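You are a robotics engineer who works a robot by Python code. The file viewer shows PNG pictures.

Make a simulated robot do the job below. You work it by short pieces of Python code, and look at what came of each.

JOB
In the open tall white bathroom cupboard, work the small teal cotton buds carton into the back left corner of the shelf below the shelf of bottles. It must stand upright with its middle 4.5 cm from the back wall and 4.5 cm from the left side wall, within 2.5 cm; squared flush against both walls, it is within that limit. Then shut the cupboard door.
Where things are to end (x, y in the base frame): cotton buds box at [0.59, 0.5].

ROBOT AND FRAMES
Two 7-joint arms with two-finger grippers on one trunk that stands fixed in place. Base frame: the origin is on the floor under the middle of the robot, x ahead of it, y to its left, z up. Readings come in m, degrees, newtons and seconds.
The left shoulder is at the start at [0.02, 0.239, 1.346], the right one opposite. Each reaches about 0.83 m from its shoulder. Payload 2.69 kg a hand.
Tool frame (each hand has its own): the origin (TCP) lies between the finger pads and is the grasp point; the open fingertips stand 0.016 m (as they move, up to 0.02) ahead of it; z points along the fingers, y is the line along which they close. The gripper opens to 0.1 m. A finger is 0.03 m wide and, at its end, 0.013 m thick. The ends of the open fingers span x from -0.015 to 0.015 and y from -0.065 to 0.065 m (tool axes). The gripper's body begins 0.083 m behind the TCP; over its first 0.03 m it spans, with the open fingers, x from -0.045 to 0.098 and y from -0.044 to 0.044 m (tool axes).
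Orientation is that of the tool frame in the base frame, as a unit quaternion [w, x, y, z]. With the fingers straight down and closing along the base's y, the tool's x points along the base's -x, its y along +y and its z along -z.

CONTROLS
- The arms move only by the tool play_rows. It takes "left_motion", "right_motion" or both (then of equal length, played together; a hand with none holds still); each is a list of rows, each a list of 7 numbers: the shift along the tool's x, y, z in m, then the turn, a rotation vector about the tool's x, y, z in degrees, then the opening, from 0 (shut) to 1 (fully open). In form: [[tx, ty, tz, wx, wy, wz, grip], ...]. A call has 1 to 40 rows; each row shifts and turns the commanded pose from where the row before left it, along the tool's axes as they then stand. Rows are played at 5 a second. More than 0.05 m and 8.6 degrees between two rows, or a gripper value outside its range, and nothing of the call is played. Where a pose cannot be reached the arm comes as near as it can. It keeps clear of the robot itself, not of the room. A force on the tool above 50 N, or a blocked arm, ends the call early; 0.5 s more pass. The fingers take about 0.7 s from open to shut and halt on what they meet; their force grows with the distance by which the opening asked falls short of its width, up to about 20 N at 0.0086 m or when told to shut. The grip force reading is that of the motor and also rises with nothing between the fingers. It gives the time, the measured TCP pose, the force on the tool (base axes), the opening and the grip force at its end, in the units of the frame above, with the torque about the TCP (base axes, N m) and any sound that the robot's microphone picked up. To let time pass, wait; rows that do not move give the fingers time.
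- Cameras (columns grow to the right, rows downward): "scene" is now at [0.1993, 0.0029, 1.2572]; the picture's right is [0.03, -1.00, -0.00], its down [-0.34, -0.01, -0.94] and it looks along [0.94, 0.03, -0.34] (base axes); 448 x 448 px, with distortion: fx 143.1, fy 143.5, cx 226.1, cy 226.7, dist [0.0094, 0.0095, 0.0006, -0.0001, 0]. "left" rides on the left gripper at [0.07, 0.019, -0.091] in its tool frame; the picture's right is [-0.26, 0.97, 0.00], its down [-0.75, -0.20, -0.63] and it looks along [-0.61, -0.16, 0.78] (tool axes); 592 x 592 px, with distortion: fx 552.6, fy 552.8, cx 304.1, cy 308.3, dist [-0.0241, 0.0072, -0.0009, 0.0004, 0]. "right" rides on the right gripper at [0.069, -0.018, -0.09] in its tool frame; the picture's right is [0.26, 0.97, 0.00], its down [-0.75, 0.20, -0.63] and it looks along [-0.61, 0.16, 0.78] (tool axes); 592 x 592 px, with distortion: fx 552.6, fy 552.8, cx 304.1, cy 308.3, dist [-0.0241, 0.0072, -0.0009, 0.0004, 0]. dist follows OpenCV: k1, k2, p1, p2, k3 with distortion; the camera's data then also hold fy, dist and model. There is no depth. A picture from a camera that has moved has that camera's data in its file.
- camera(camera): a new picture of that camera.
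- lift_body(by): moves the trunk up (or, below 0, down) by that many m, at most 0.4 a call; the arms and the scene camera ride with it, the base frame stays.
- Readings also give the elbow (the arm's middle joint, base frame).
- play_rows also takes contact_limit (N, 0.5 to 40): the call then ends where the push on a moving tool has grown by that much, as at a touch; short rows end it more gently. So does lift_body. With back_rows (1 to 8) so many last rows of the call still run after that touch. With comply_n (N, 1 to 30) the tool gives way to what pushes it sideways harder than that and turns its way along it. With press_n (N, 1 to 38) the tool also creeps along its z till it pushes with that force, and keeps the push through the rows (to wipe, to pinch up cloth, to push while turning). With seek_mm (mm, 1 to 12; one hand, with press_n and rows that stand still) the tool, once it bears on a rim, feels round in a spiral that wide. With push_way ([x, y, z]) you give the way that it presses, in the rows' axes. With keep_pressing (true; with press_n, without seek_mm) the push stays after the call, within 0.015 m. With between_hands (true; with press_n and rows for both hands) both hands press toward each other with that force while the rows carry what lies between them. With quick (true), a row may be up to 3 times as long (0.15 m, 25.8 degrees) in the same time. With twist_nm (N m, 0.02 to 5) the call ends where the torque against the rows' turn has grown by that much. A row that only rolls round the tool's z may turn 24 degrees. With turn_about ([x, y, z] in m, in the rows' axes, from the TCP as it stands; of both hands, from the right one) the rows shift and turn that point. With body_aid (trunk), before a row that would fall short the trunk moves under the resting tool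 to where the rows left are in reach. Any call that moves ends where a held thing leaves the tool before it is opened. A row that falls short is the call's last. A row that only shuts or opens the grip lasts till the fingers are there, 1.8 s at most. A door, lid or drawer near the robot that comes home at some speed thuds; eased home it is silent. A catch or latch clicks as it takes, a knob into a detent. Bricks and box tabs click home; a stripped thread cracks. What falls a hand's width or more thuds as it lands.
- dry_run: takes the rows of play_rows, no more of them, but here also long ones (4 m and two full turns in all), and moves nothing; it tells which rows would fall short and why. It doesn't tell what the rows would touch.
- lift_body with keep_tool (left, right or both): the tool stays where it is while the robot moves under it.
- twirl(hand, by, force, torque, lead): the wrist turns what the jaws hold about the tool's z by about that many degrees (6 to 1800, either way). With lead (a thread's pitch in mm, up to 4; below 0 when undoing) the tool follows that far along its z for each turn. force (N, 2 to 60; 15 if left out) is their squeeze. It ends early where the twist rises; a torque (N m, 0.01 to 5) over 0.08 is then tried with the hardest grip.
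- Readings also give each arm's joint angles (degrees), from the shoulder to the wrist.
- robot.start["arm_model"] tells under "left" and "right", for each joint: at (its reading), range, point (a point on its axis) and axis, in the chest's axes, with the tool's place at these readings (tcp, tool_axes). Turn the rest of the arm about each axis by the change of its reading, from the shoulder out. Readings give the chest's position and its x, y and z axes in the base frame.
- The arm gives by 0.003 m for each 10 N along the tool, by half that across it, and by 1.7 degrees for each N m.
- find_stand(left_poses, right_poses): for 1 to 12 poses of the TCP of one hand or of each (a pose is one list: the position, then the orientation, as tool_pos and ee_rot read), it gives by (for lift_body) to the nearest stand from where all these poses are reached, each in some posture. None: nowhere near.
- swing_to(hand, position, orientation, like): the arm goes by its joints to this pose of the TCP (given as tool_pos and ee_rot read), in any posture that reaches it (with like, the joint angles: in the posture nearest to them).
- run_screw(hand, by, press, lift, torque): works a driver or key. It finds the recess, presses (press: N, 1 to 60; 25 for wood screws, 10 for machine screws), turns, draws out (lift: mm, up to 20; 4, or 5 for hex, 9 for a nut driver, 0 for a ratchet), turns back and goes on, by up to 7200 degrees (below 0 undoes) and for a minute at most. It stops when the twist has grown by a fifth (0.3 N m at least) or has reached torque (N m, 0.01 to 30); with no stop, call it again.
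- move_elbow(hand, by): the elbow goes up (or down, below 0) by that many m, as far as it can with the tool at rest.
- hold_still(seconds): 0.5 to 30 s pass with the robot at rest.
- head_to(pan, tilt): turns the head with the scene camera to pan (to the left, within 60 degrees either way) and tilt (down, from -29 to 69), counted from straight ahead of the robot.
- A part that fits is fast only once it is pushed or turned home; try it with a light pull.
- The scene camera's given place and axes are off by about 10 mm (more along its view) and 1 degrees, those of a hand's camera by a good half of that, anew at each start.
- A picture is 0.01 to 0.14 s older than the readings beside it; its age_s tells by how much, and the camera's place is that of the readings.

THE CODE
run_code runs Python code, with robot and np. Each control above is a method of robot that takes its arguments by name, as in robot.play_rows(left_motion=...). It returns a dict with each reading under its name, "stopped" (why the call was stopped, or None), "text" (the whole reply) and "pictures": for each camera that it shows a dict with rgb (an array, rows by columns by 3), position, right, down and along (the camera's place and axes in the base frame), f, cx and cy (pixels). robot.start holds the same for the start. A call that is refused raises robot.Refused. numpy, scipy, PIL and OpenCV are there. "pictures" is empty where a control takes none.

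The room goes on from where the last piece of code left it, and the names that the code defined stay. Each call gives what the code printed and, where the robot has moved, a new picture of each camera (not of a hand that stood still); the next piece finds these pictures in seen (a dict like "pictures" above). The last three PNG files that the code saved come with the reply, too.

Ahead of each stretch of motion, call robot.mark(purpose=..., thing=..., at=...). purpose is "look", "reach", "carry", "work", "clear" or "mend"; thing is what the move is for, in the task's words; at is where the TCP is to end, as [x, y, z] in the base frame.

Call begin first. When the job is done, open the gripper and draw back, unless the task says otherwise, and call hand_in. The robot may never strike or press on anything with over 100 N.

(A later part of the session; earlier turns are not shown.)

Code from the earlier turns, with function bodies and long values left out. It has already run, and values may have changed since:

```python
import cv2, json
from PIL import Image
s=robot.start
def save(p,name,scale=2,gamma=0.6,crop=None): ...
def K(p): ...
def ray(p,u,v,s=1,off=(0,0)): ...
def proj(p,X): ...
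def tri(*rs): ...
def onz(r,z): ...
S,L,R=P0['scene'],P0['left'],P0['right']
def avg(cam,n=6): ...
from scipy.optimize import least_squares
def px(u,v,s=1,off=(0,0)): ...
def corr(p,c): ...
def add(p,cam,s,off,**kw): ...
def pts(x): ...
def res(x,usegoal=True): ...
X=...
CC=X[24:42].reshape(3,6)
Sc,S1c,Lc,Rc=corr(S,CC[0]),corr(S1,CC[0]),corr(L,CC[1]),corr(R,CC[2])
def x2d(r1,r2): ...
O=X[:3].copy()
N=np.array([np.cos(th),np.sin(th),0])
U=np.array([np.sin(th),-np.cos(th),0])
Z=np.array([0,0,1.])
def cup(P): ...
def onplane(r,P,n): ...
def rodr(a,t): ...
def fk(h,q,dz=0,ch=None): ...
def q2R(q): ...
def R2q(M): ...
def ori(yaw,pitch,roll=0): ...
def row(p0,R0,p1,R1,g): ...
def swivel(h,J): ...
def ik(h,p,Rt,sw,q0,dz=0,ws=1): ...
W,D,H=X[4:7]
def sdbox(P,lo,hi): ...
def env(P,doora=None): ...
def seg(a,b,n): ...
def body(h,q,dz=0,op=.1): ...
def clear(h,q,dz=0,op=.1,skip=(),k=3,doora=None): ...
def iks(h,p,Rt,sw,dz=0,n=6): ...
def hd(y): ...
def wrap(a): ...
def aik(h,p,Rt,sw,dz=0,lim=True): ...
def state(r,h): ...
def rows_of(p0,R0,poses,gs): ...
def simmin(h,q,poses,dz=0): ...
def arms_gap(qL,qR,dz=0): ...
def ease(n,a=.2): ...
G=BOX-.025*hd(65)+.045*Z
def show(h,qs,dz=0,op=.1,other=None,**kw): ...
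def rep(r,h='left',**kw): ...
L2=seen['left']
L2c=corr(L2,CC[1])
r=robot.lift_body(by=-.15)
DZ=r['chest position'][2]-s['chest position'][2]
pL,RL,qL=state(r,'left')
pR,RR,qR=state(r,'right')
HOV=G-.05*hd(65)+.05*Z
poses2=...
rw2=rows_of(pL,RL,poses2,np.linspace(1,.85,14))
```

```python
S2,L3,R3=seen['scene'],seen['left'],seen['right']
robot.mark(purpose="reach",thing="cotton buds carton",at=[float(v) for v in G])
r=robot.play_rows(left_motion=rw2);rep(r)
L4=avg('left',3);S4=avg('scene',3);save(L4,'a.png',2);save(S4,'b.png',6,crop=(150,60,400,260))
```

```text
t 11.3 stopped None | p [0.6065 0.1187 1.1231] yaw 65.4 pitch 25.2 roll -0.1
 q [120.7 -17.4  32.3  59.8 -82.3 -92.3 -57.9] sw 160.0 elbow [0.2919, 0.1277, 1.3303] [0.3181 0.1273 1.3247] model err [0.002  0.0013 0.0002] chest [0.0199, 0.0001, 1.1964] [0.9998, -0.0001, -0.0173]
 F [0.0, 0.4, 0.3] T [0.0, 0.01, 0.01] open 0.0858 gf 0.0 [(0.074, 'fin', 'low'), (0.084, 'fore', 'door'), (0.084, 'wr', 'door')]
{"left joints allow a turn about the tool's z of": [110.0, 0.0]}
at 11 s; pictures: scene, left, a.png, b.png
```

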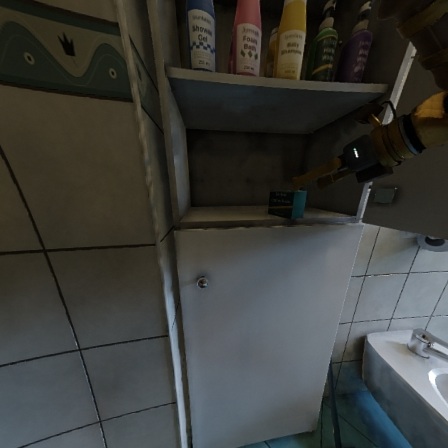

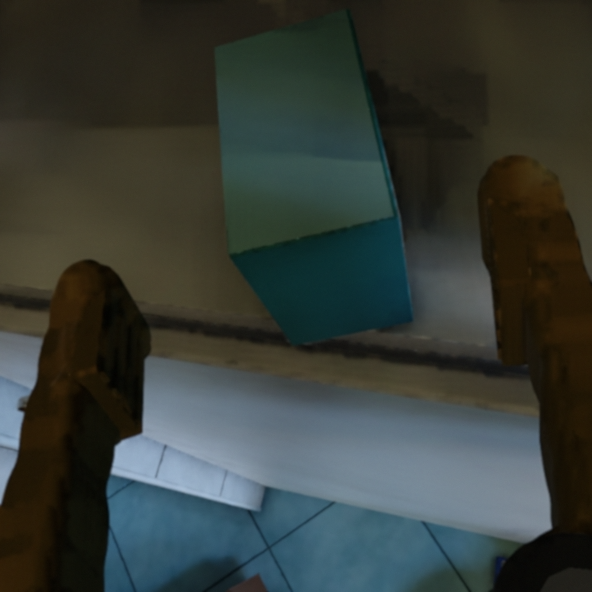

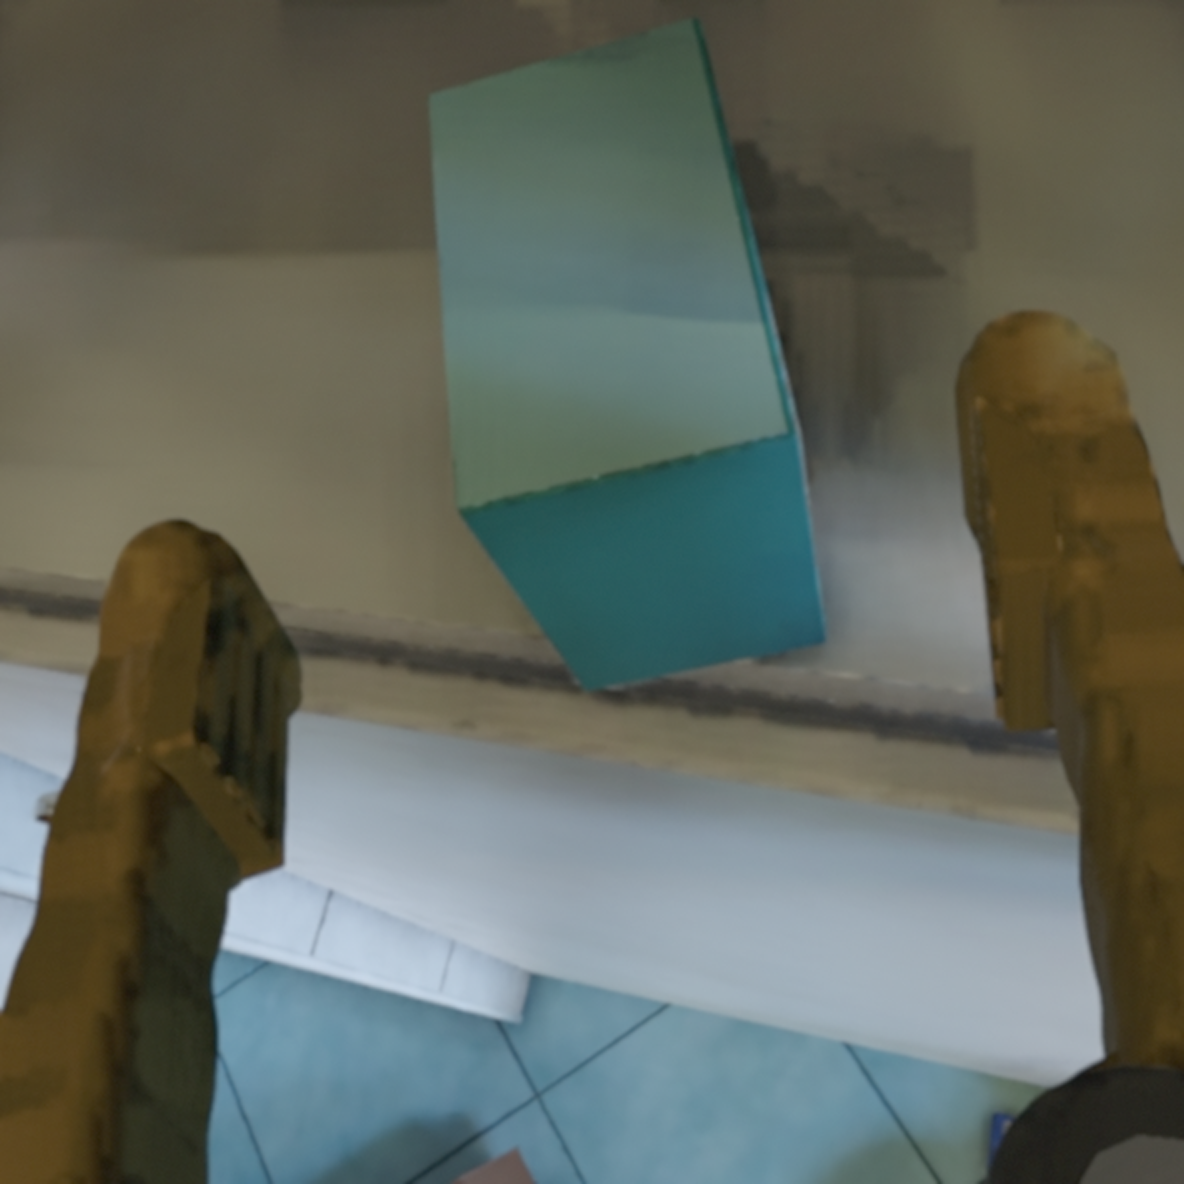

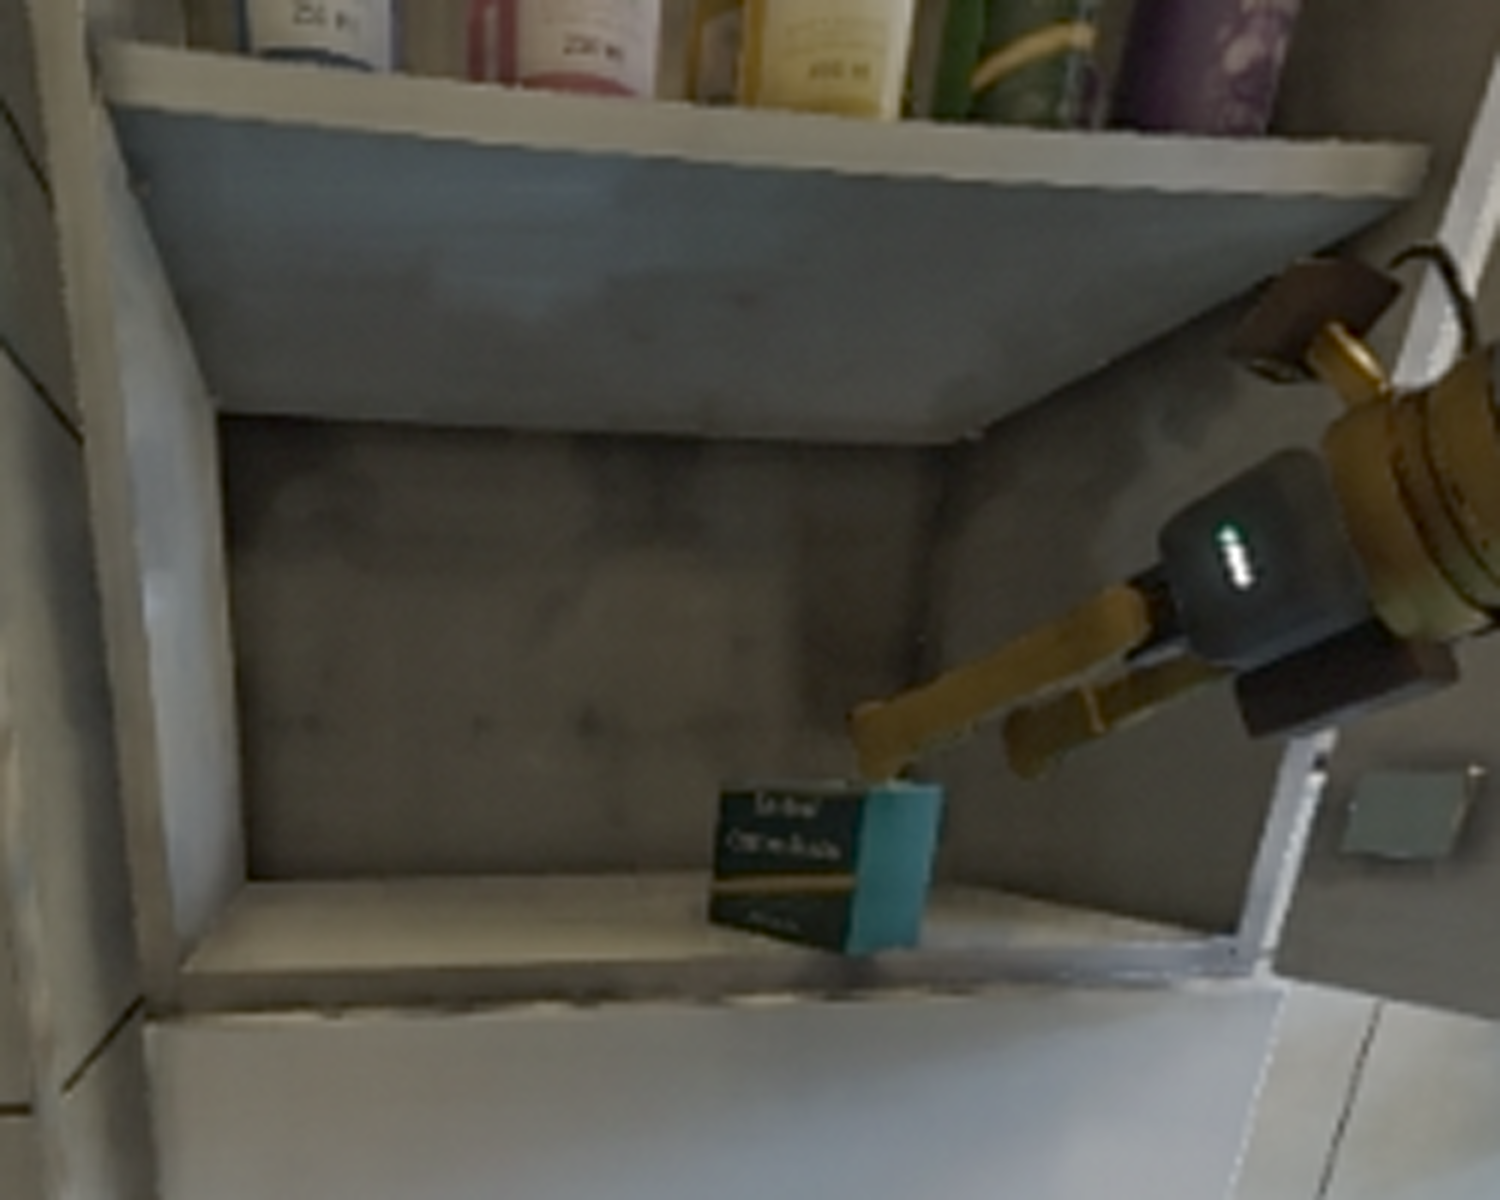

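```python
add(L4,1,2,(0,0),tl=(428,96),tf=(698,16),tr=(795,431),tn=(458,511),bn=(588,692),br=(827,642))
add(S4,0,6,(150,60),FL=(180,972),BL=(247,880),uBL=(218,412),uFLt=(92,38),uFLb=(98,98),uBR=(965,443),uFRt=(1430,146),uFRb=(1416,197),FR=(1236,934),tl=(722,789),tn=(866,791),tr=(944,786),bl=(707,921),bn=(846,953),br=(920,945))
add(L2,1,2,(0,0),m1=(750,343),m2=(803,333))
add(R3,2,1,(0,0),FR=(337,369),BR=(437,493))
FIN=[]
def addfin(p,r,sc,**kw):
    for k,v in kw.items(): FIN.append((p,np.array(r['left_tool_pos']),q2R(r['left_ee_rot']),r['left_opening'],k,px(*v,sc)))
addfin(L4,r,2,a=(195,742),b=(283,866),c=(1008,730));addfin(L,s,2,a=(148,757),b=(243,877),c=(1055,727))
def res2(x):
    rr=list(res(x[:42]));c=x[30:36]
    for p,tp,tR,op,k,uv in FIN:
        v=dict(a=[x[42],-op/2-x[44],x[43]],b=[-x[42],-op/2-x[44],x[43]],c=[x[42],op/2+x[44],x[43]])[k]
        rr+=list((proj(corr(p,c),tp+tR@v)[0]-uv)/4)
    return np.array(rr+[x[44]/.001])
sol=least_squares(res2,np.r_[X[:42],.012,-.02,0],loss='soft_l1',x_scale=.01);X=sol.x
sd=np.sqrt(np.diag(np.linalg.inv(sol.jac.T@sol.jac)))
print(sol.cost,X[:15],np.degrees(X[[3,11]]),'\nsd',sd[:15],'\n',X[24:42].reshape(3,6),X[42:],pts(X)['goal'])
print(res2(X).round(1))
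```

```text
95.52287682878298 [0.3939 0.3722 1.0284 0.7865 0.5061 0.2767 0.2966 0.0151 0.0132 0.6391 0.1852 1.1344 0.0884 0.0493 0.0739] [45.0633 64.9971] 
sd [0.0009 0.0011 0.0016 0.0037 0.0012 0.002  0.0009 0.0006 0.0009 0.0009 0.0012 0.005  0.0007 0.0004 0.0006] 
 [[ 0.01   -0.0006  0.0063 -0.0004  0.0119 -0.0076]
 [-0.001  -0.0006 -0.0089 -0.0065  0.0094  0.0122]
 [-0.0015 -0.0013 -0.0134  0.0021 -0.0136  0.0079]] [ 0.0071 -0.0231 -0.006 ] [0.5894 0.5044 1.0284]
[ -0.    0.5   1.6  -1.6   0.   -0.6  -0.4   0.5   1.4   0.3  -0.6  -0.3   0.5  -0.1   0.    0.7   0.6   0.7   0.1   1.   -0.1   1.1  -0.1  -0.4  -1.5  -0.8
  -0.2  -0.9  -0.2   0.2  -0.3  -0.2  -1.1  -1.1  -0.2   0.1  -0.9  -1.4   1.5  -0.3   1.2   0.4   0.2  -0.3  -0.5  -0.2   1.7  -1.1   0.    0.3  -0.4   0.2
   0.8   0.   -0.3  -0.2  -0.3   0.3  -0.1   0.4  -0.    0.3   0.1   1.    0.4   1.4   0.2   1.3  -0.2  -0.2   1.    0.4   0.3   1.    0.4   0.6   0.6   0.6
  -0.2  -0.4  -1.3  -1.    1.3  -0.1   0.1  -0.3   0.1  -0.2   0.1  -0.1   0.2  -0.7   0.4   2.1   0.1  -0.3  -0.4   0.2   0.6  -0.    0.   -0.1  -1.    0.9
  -0.5  -0.6   0.2   0.1  -0.4  -0.    0.6  -0.2  -0.6  -0.1   0.7   1.2   0.    0.9  -1.2  -1.6  -0.2  -1.3  -0.7  -0.7  -0.3   0.3  -1.7  -0.8   0.2   0.2
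   0.5   0.5  -4.7   0.4   0.3  -0.4  -0.4  -0.5   0.3   1.2  -0.5  -2.3   0.7  -1.4  -0.8  -0.4   0.7   0.5   0.3   0.4  -0.8  -0.4   0.    0.9  -0.2  -0.2
   0.7   0.3  -1.7  -0.3   1.5  -1.7   0.    0.4  -0.5  -0.4  -0.9   1.8  -0.2  -0.3   1.2  -0.1   0.5  -0.    0.9  -0.5  -0.3  -0.1  -1.5  -0.7   1.1   1.4
  -0.4  -0.3  -2.2   0.2  -1.6   0.9  -0.2   1.1   3.7   4.3   0.7  -0.2  -2.1 -14.1  -0.7   4.   -3.8  -0.    2.  -15.9  -6. ]
at 11 s; pictures: none, as the robot has not moved
```

```python
sol=least_squares(res,X[:42],loss='soft_l1',x_scale=.01);X=sol.x;CC=X[24:42].reshape(3,6)
print(X[:15],np.degrees(X[[3,11]]),CC,pts(X)['goal'])
O=X[:3].copy();th=X[3];N=np.array([np.cos(th),np.sin(th),0]);U=np.array([np.sin(th),-np.cos(th),0]);W,D,H=X[4:7]
BOX=np.array([X[9],X[10],O[2]]);by=np.degrees(X[11])
assert np.linalg.norm(BOX-[.639,.185,1.028])<.006
G=BOX-.023*hd(by)+.045*Z
pL,RL,qL=state(r,'left')
poses=[(pL+(G-pL)*np.array([t**1.3,t**1.3,1-(1-t)**1.3]),ori(by,25)) for t in ease(6,.3)]
rw=rows_of(pL,RL,poses+[poses[-1]]*2,[.85,.85,.85,.8,.75,.7,.44,.44])
robot.mark(purpose="reach",thing="cotton buds carton",at=[float(v) for v in G])
r=robot.play_rows(left_motion=rw);rep(r);rG=r
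```

```text
[0.3946 0.3724 1.0272 0.7853 0.5061 0.2766 0.2967 0.0152 0.0134 0.6395 0.1852 1.1327 0.0883 0.0492 0.0739] [44.9958 64.8975] [[ 0.0097 -0.0001  0.0069 -0.0012  0.0129 -0.0072]
 [-0.0003 -0.0001 -0.0074 -0.0053  0.0084  0.0141]
 [-0.0013 -0.0015 -0.0127  0.0027 -0.0144  0.0087]] [0.5902 0.5043 1.0272]
rows 8 max step 0.018 0.53
t 13.5 stopped None | p [0.6297 0.166  1.0716] yaw 64.7 pitch 24.5 roll -0.2
 q [115.4 -14.4  26.6  60.8 -85.6 -85.5 -55. ] sw 162.0 elbow [0.3115, 0.1464, 1.307] [0.3349 0.1458 1.2999] model err [ 0.0016 -0.0007  0.0005] chest [0.02, 0.0001, 1.1964] [0.9998, 0.0, -0.0174]
 F [-0.1, -0.1, 0.0] T [0.03, -0.01, -0.02] open 0.0491 gf 9.3 [(0.024, 'fin', 'low'), (0.05, 'gb', 'low'), (0.063, 'wr', 'low')]
{'left_mean force': [0.05, -0.04, 0.24], 'right_mean force': [0.27, 0.31, -0.44], "left joints allow a turn about the tool's z of": [110.0, -220.0]}
at 14 s; pictures: scene, left
```

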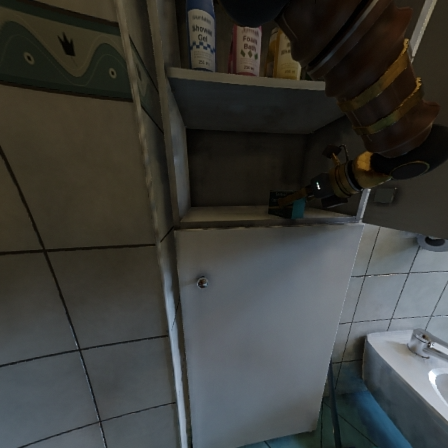

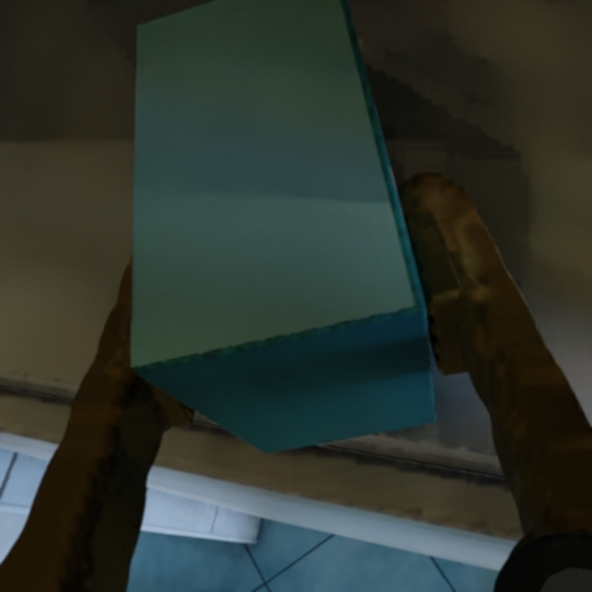

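```python
L5,S5=seen['left'],seen['scene']
def overlay(p,cam,name,P=(),lines=(),circ=(),sc=3,gamma=.5):
    pc=corr(p,CC[cam]);im=cv2.resize((255*(np.asarray(p['rgb'])/255.)**gamma).astype(np.uint8),None,fx=sc,fy=sc,interpolation=cv2.INTER_CUBIC)
    def f(x): return tuple(int(round(v)) for v in np.clip((proj(pc,x)[0]+.5)*sc-.5,-9000,9000))
    def ok(x): v=x-pc['position'];return v@pc['along']>.35*np.linalg.norm(v)
    for x in P:
        if ok(x): cv2.circle(im,f(x),3,(255,0,0),-1)
    for a,b in lines:
        Q=np.linspace(a,b,20)
        for u,v in zip(Q[:-1],Q[1:]):
            if ok(u) and ok(v): cv2.line(im,f(u),f(v),(255,255,0),1)
    Image.fromarray(im).save(name)
pL,RL,qL=state(r,'left');p,T,J,A=fk('left',qL,DZ)
pc=corr(S5,CC[0]);nn=np.cross(J[4]-pc['position'],J[5]-pc['position']);nn/=np.linalg.norm(nn);e=J[4]+(J[4]-J[5])*.47
overlay(S5,0,'a.png',list(J[3:])+[p],[(e+k*nn,J[5]+k*nn) for k in(-.042,0,.042)]+[(J[5],p)])
Pt=pts(X);overlay(L5,1,'b.png',[Pt[k] for k in('tn','tr','tl','tf','bn','br')]+[pL],sc=2)
```

```text
at 14 s; pictures: a.png, b.png
```

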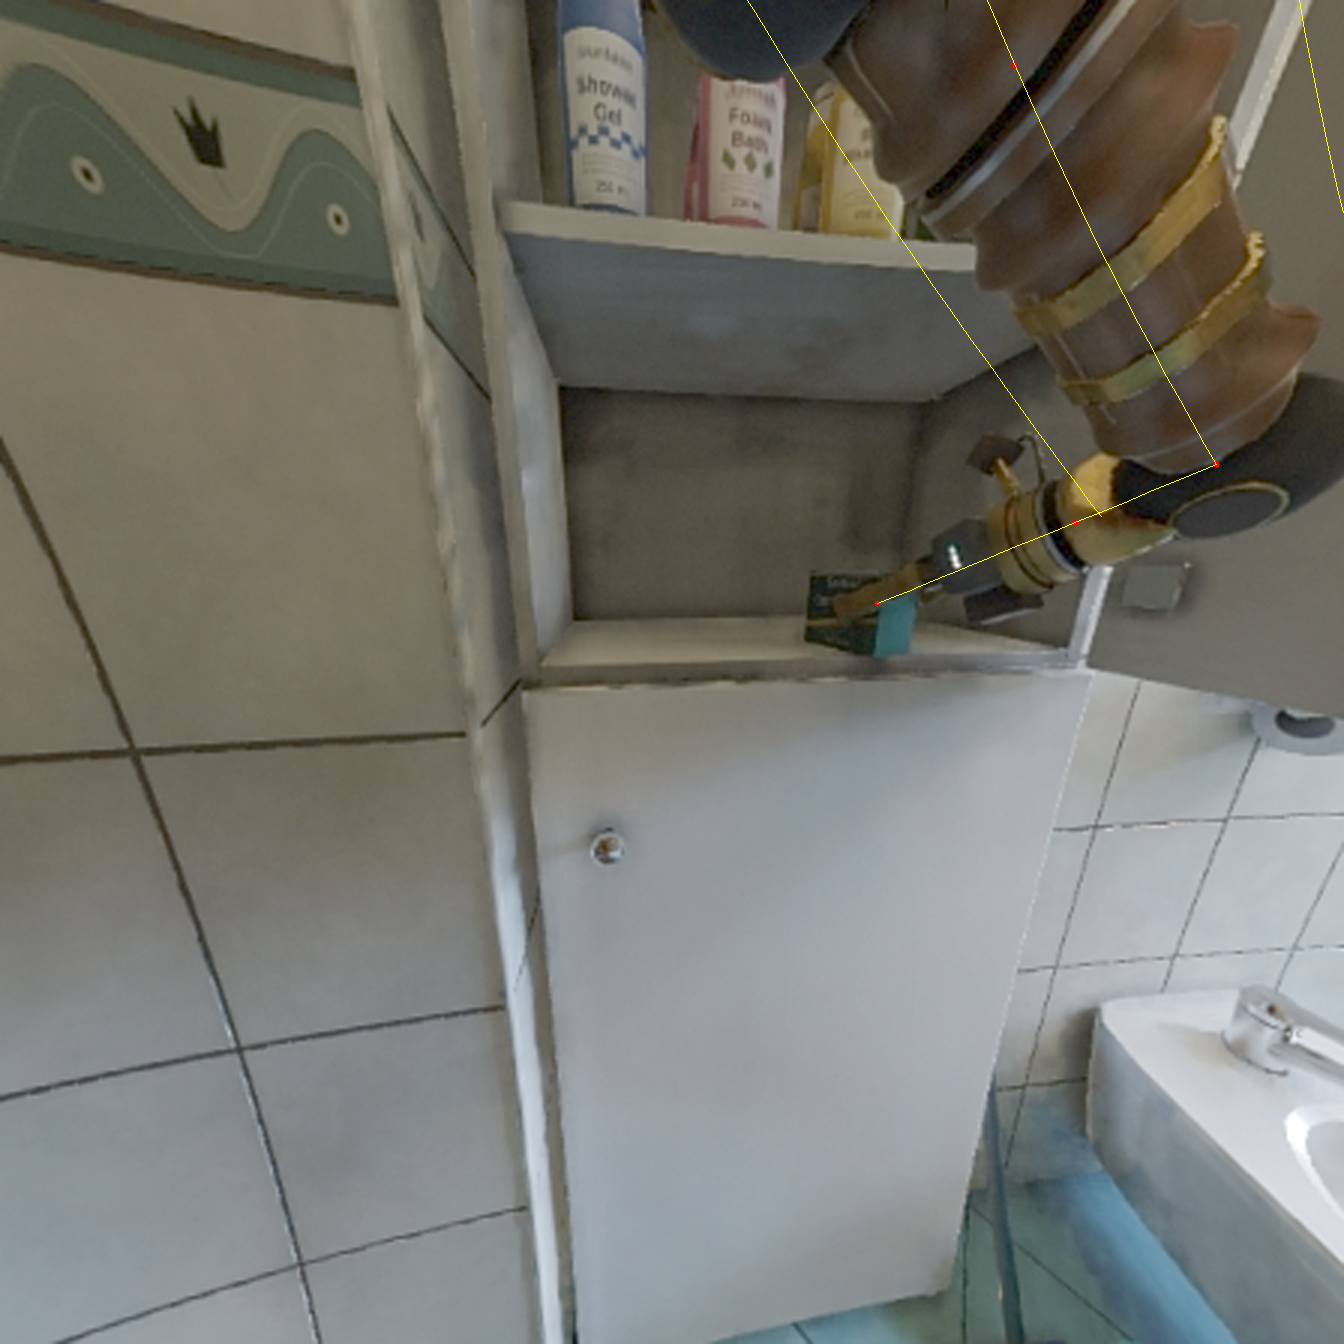

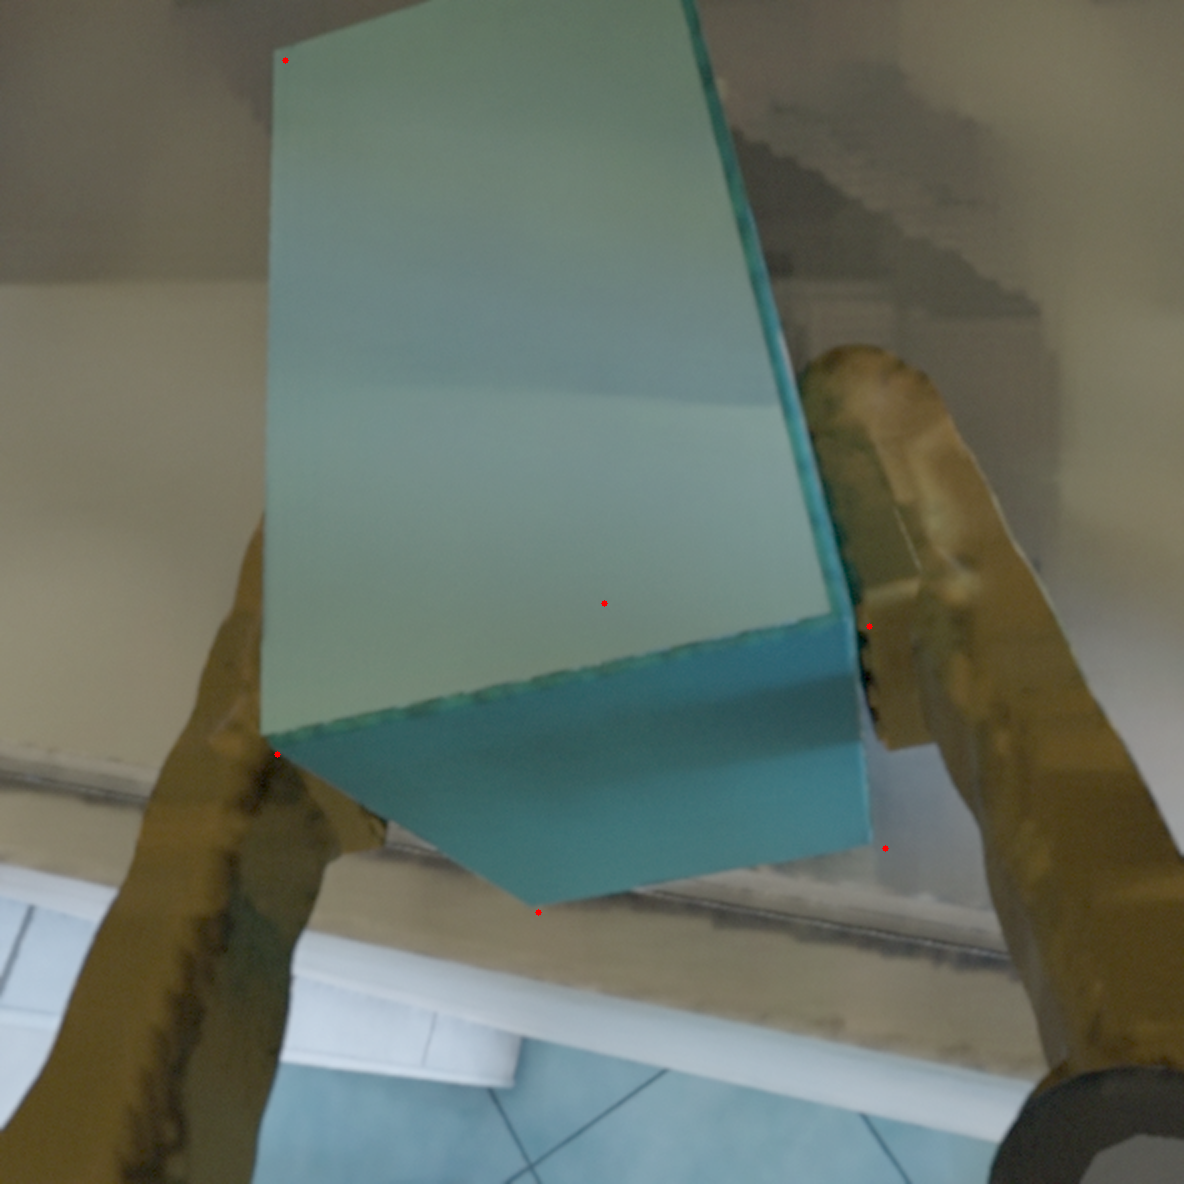

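```python
pG,RG,qG=state(rG,'left')
BT=RG.T@(BOX+.001*hd(65)-pG);BT[1]=0   # carton's base centre in the tool frame
dyaw=8.;RP=rodr([0,0,1],np.radians(dyaw))@RG
C=O+.050*U+(D-.056)*N;PL=C-RP@BT
UP=pG+[-.002,.03,.048]
posesU=[(pG+(UP-pG)*np.array([t*t,t*t,t]),RG) for t in ease(4,.3)]
qU=simmin('left',qG,posesU,DZ)[-1]
PRE=PL+.022*U-.022*N+.045*Z
qP=aik('left',PRE,RP,205,DZ)[0]
print(C,PL,PRE)
show('left',np.linspace(qU,qP,9),DZ,op=.05,other=qR,skip=('fin',))
CORN=np.array([RG.T@(Pt[k]-BOX)+BT for k in('bn','br','bl','bf','tn','tr','tl','tf')])
for q in np.linspace(qU,qP,9):
    p,T,J,A=fk('left',q,DZ);c=cup(p+CORN@T.T);print(c[:,0].min().round(3),(D-c[:,1].max()).round(3),c[:,2].min().round(3))
for sw in (180,190,205): print(sw,clear('left',aik('left',PL,RP,sw,DZ)[0],DZ,.062,k=5))
```

```text
[0.5859 0.493  1.0272] [0.5794 0.4714 1.0716] [0.5794 0.4403 1.1166]
[0.628 0.196 1.12 ] [123. -10.  27.  68. -86. -85. -57.] 162 pitch 24 roll 0 [(0.068, 'gb', 'up'), (0.087, 'gb', 'low')] 0.103
[0.629 0.22  1.108] [124. -11.  21.  70. -83. -79. -57.] 168 pitch 24 roll -2 [(0.073, 'gb', 'low'), (0.076, 'gb', 'up')] 0.118
[0.629 0.246 1.1  ] [125. -11.  15.  73. -80. -74. -57.] 174 pitch 24 roll -3 [(0.063, 'gb', 'low'), (0.075, 'wr', 'low')] 0.131
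[0.626 0.276 1.094] [126. -12.   9.  76. -78. -68. -56.] 179 pitch 24 roll -3 [(0.057, 'gb', 'low'), (0.07, 'wr', 'low')] 0.145
[0.621 0.307 1.092] [127. -12.   3.  79. -75. -63. -56.] -175 pitch 24 roll -4 [(0.054, 'gb', 'low'), (0.067, 'wr', 'low')] 0.155
[0.614 0.34  1.093] [128. -13.  -3.  81. -72. -58. -56.] -170 pitch 24 roll -4 [(0.056, 'gb', 'low'), (0.069, 'wr', 'low')] 0.165
[0.605 0.374 1.097] [129. -13.  -9.  84. -70. -52. -56.] -165 pitch 24 roll -3 [(0.061, 'gb', 'low'), (0.073, 'wr', 'low')] 0.173
[0.593 0.407 1.105] [130. -14. -15.  87. -67. -47. -56.] -160 pitch 24 roll -2 [(0.066, 'fore', 'up'), (0.07, 'gb', 'low')] 0.178
[0.58  0.44  1.117] [131. -15. -21.  90. -65. -41. -56.] -155 pitch 24 roll 0 [(0.052, 'fore', 'up'), (0.059, 'gb', 'lw')] 0.179
0.244 0.165 0.048
0.227 0.148 0.036
0.207 0.129 0.027
0.184 0.11 0.021
0.157 0.091 0.019
0.128 0.072 0.02
0.096 0.055 0.024
0.064 0.04 0.033
0.03 0.028 0.045
180 [(0.01, 'fin', 'lw'), (0.023, 'fin', 'low'), (0.025, 'upper', 'tile'), (0.026, 'fore', 'tile'), (0.035, 'fin', 'back')]
190 [(0.01, 'fin', 'lw'), (0.023, 'fin', 'low'), (0.035, 'fin', 'back'), (0.037, 'fin', 'tile'), (0.037, 'gb', 'lw')]
205 [(0.01, 'fin', 'lw'), (0.023, 'fin', 'low'), (0.035, 'fin', 'back'), (0.037, 'fin', 'tile'), (0.037, 'gb', 'lw')]
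at 14 s; pictures: none, as the robot has not moved
```

```python
fl=lambda v:[float(x) for x in v]
robot.mark(purpose="carry",thing="cotton buds carton",at=fl(PL))
r=robot.play_rows(left_motion=rows_of(pG,RG,posesU,.44));rep(r)
assert r['stopped'] is None and r['left_opening']>.046
r=robot.swing_to(hand='left',position=fl(PRE),orientation=R2q(RP),like=fl(qP));rep(r)
L6=avg('left',3);S6=avg('scene',3)
Pt=pts(X);pL,RL,qL=state(r,'left')
ed=[(Pt['FL'],Pt['BL']),(Pt['BL'],Pt['BR']),(Pt['BL'],Pt['uBL']),(Pt['FL'],Pt['FR'])]
overlay(L6,1,'a.png',pL+CORN@RL.T,ed,sc=2);overlay(S6,0,'b.png',pL+CORN@RL.T,ed)
```

```text
rows 4 max step 0.0222 0.0
t 14.9 stopped None | p [0.6271 0.1949 1.1201] yaw 65.1 pitch 24.6 roll -0.2
 q [122.3  -9.4  28.3  66.5 -86.5 -85.6 -57.5] sw 161.0 elbow [0.3022, 0.1712, 1.3415] [0.326  0.1723 1.3378] model err [0.0027 0.0004 0.0002] chest [0.0201, -0.0, 1.196] [0.9998, 0.0, -0.0175]
 F [0.1, 0.0, 0.3] T [0.01, 0.03, 0.01] open 0.0491 gf 9.5 [(0.066, 'gb', 'up'), (0.072, 'fin', 'low'), (0.087, 'gb', 'low')]
{"left joints allow a turn about the tool's z of": [110.0, -230.0]}
t 16.8 stopped None | p [0.5789 0.4402 1.1164] yaw 72.7 pitch 24.5 roll -0.4
 q [132.7  -8.1 -13.2  88.7 -73.4 -48.4 -52.8] sw -165.0 elbow [0.2748, 0.1993, 1.392] [0.3008 0.2001 1.388 ] model err [0.0031 0.0001 0.0013] chest [0.0199, 0.0002, 1.1966] [0.9999, 0.0, -0.0173]
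 F [-0.3, -0.4, -0.7] T [-0.02, 0.0, -0.01] open 0.0491 gf 9.0 [(0.039, 'fin', 'lw'), (0.045, 'fore', 'up'), (0.058, 'fin', 'back')]
at 17 s; pictures: scene, left, a.png, b.png
```

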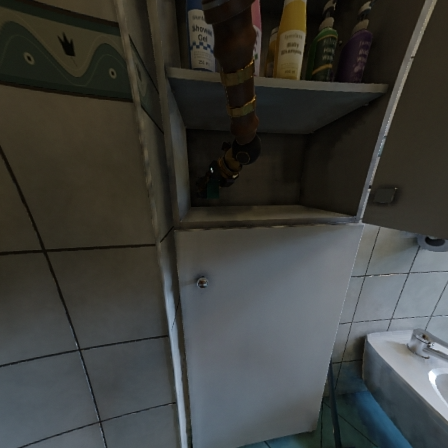

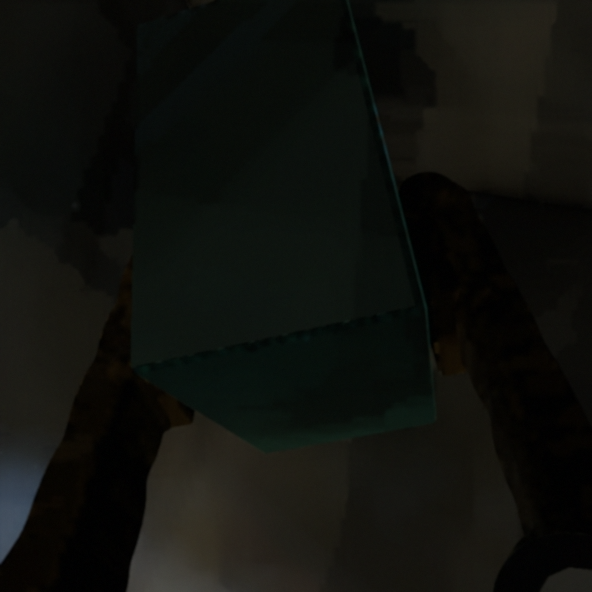

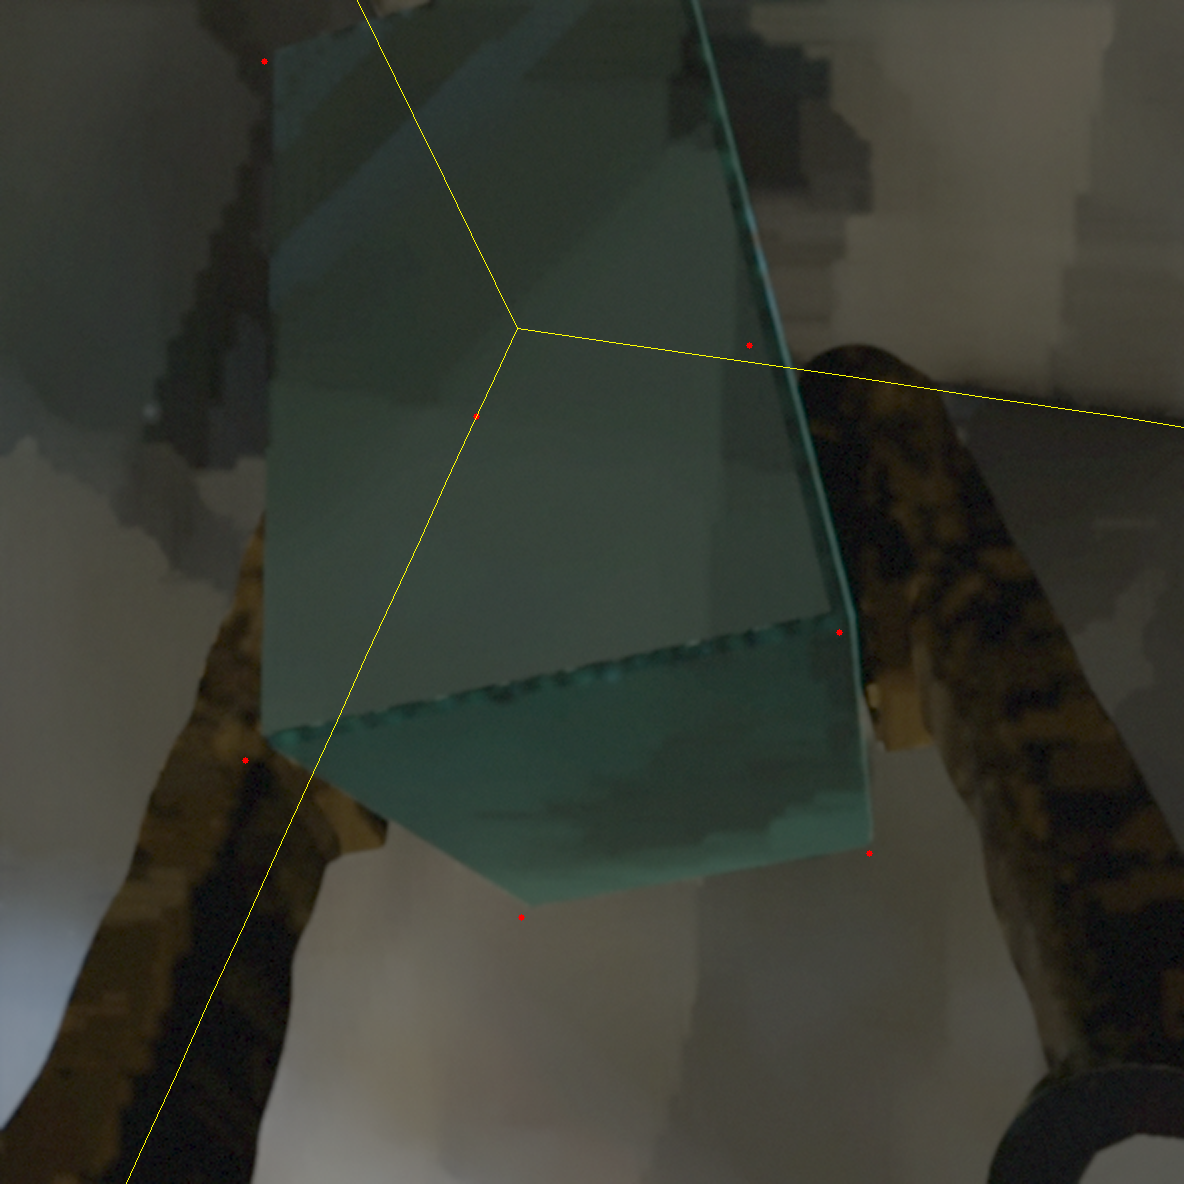

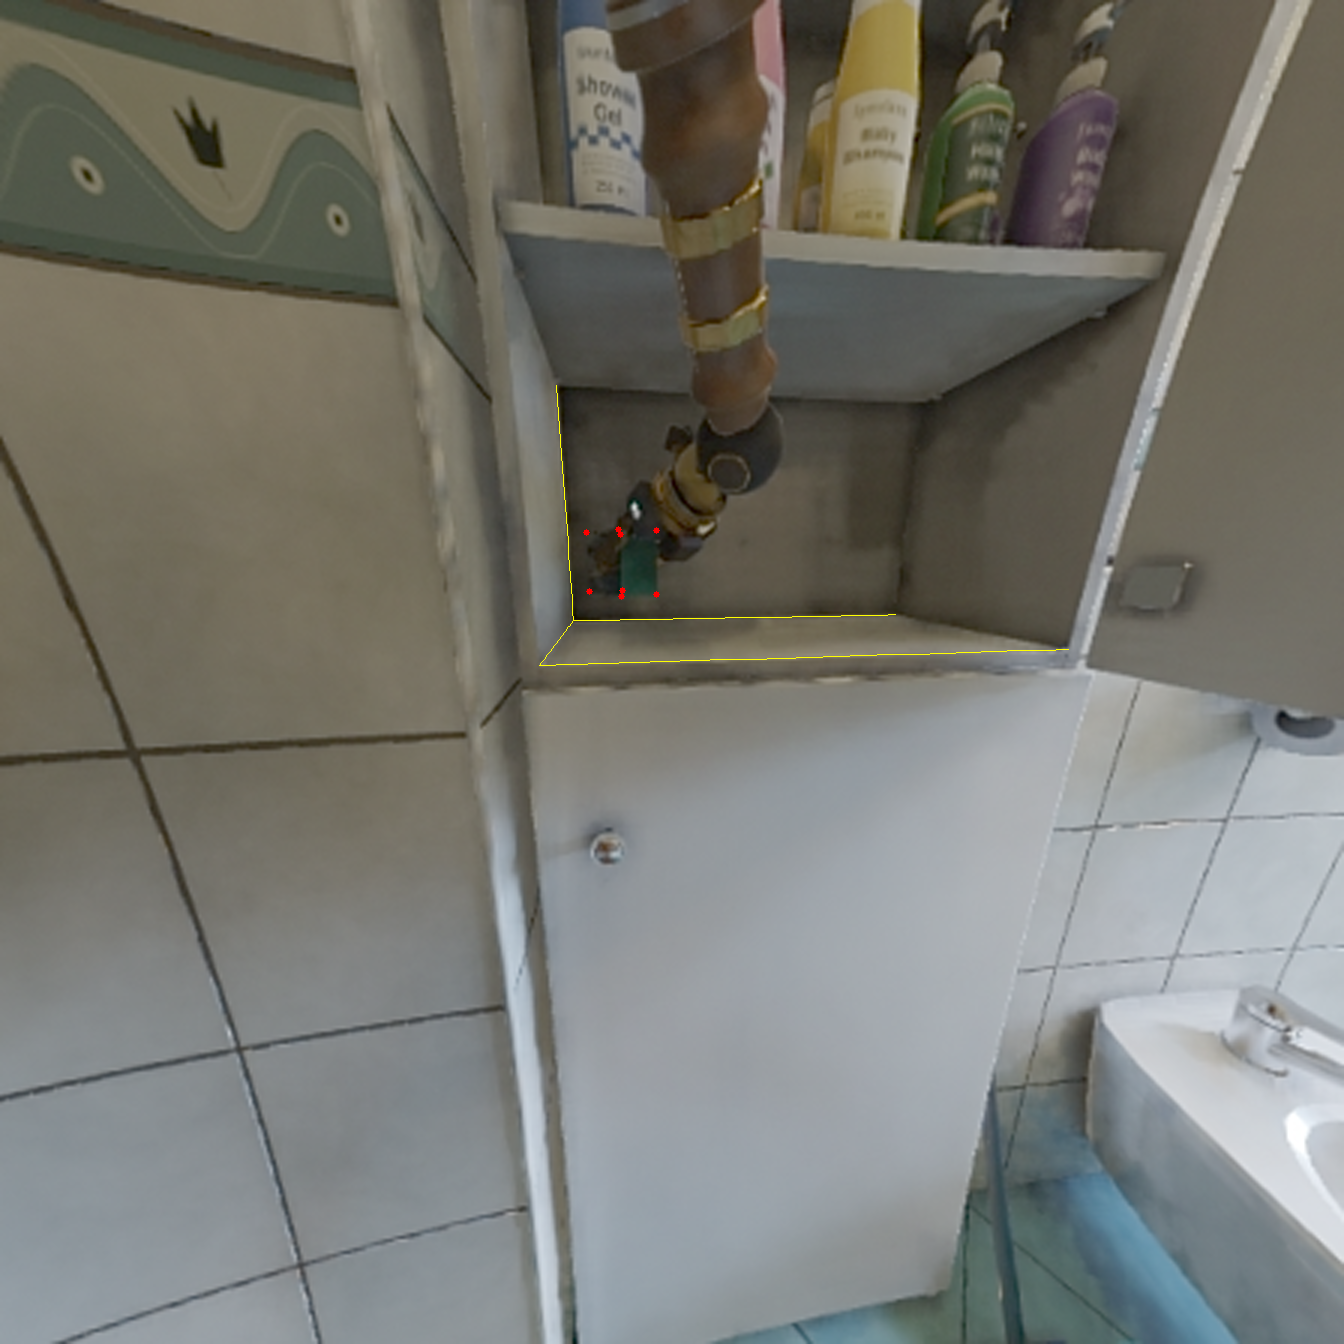

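```python
poses=[(np.r_[(pL+(PL-pL)*a)[:2],PL[2]+z],RP) for a,z in((.25,.037),(.55,.027),(.82,.017),(1,.007),(1,.002),(1,-.002))]
robot.mark(purpose="carry",thing="cotton buds carton",at=fl(PL))
r=robot.play_rows(left_motion=rows_of(pL,RL,poses,.44),contact_limit=3);rep(r)
pL,RL,qL=state(r,'left');c=cup(pL+CORN@RL.T);print(c, cup(pL+RL@BT),D)
L7=avg('left',3);S7=avg('scene',3)
overlay(L7,1,'a.png',pL+CORN@RL.T,ed,sc=2);save(S7,'b.png',10,.5,crop=(160,130,280,240))
```

```text
rows 6 max step 0.0137 0.13
t 20.2 stopped stopped in row 6 (left hand): the force on the tool changed by as much as was asked; the commanded pose now lies on the row's line, as far along as the tool got | p [0.5829 0.4738 1.072 ] yaw 72.9 pitch 24.5 roll -0.4
 q [126.   -6.4 -17.3  87.1 -77.2 -44.  -47. ] sw -162.0 elbow [0.2978, 0.2119, 1.3673] [0.3221 0.2116 1.3578] model err [ 0.0002 -0.0014  0.0007] chest [0.0199, 0.0002, 1.1966] [0.9999, 0.0, -0.0173]
 F [0.4, 0.2, -0.4] T [0.06, 0.01, 0.0] open 0.0496 gf 9.4 [(0.017, 'fin', 'lw'), (0.024, 'fin', 'low'), (0.034, 'fin', 'back')]
{"left joints allow a turn about the tool's z of": [120.0, -140.0], 'stopped in row 6 (left hand)': "the force on the tool changed by as much as was asked; the commanded pose now lies on the row's line, as far along as the tool got"}
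[[0.0496 0.1742 0.0005]
 [0.0931 0.1973 0.0003]
 [0.0081 0.2521 0.0005]
 [0.0515 0.2752 0.0004]
 [0.0498 0.1742 0.0744]
 [0.0933 0.1974 0.0742]
 [0.0083 0.2521 0.0744]
 [0.0517 0.2753 0.0743]] [0.0506 0.2247 0.0004] 0.2765890928195967
at 20 s; pictures: scene, left, a.png, b.png
```

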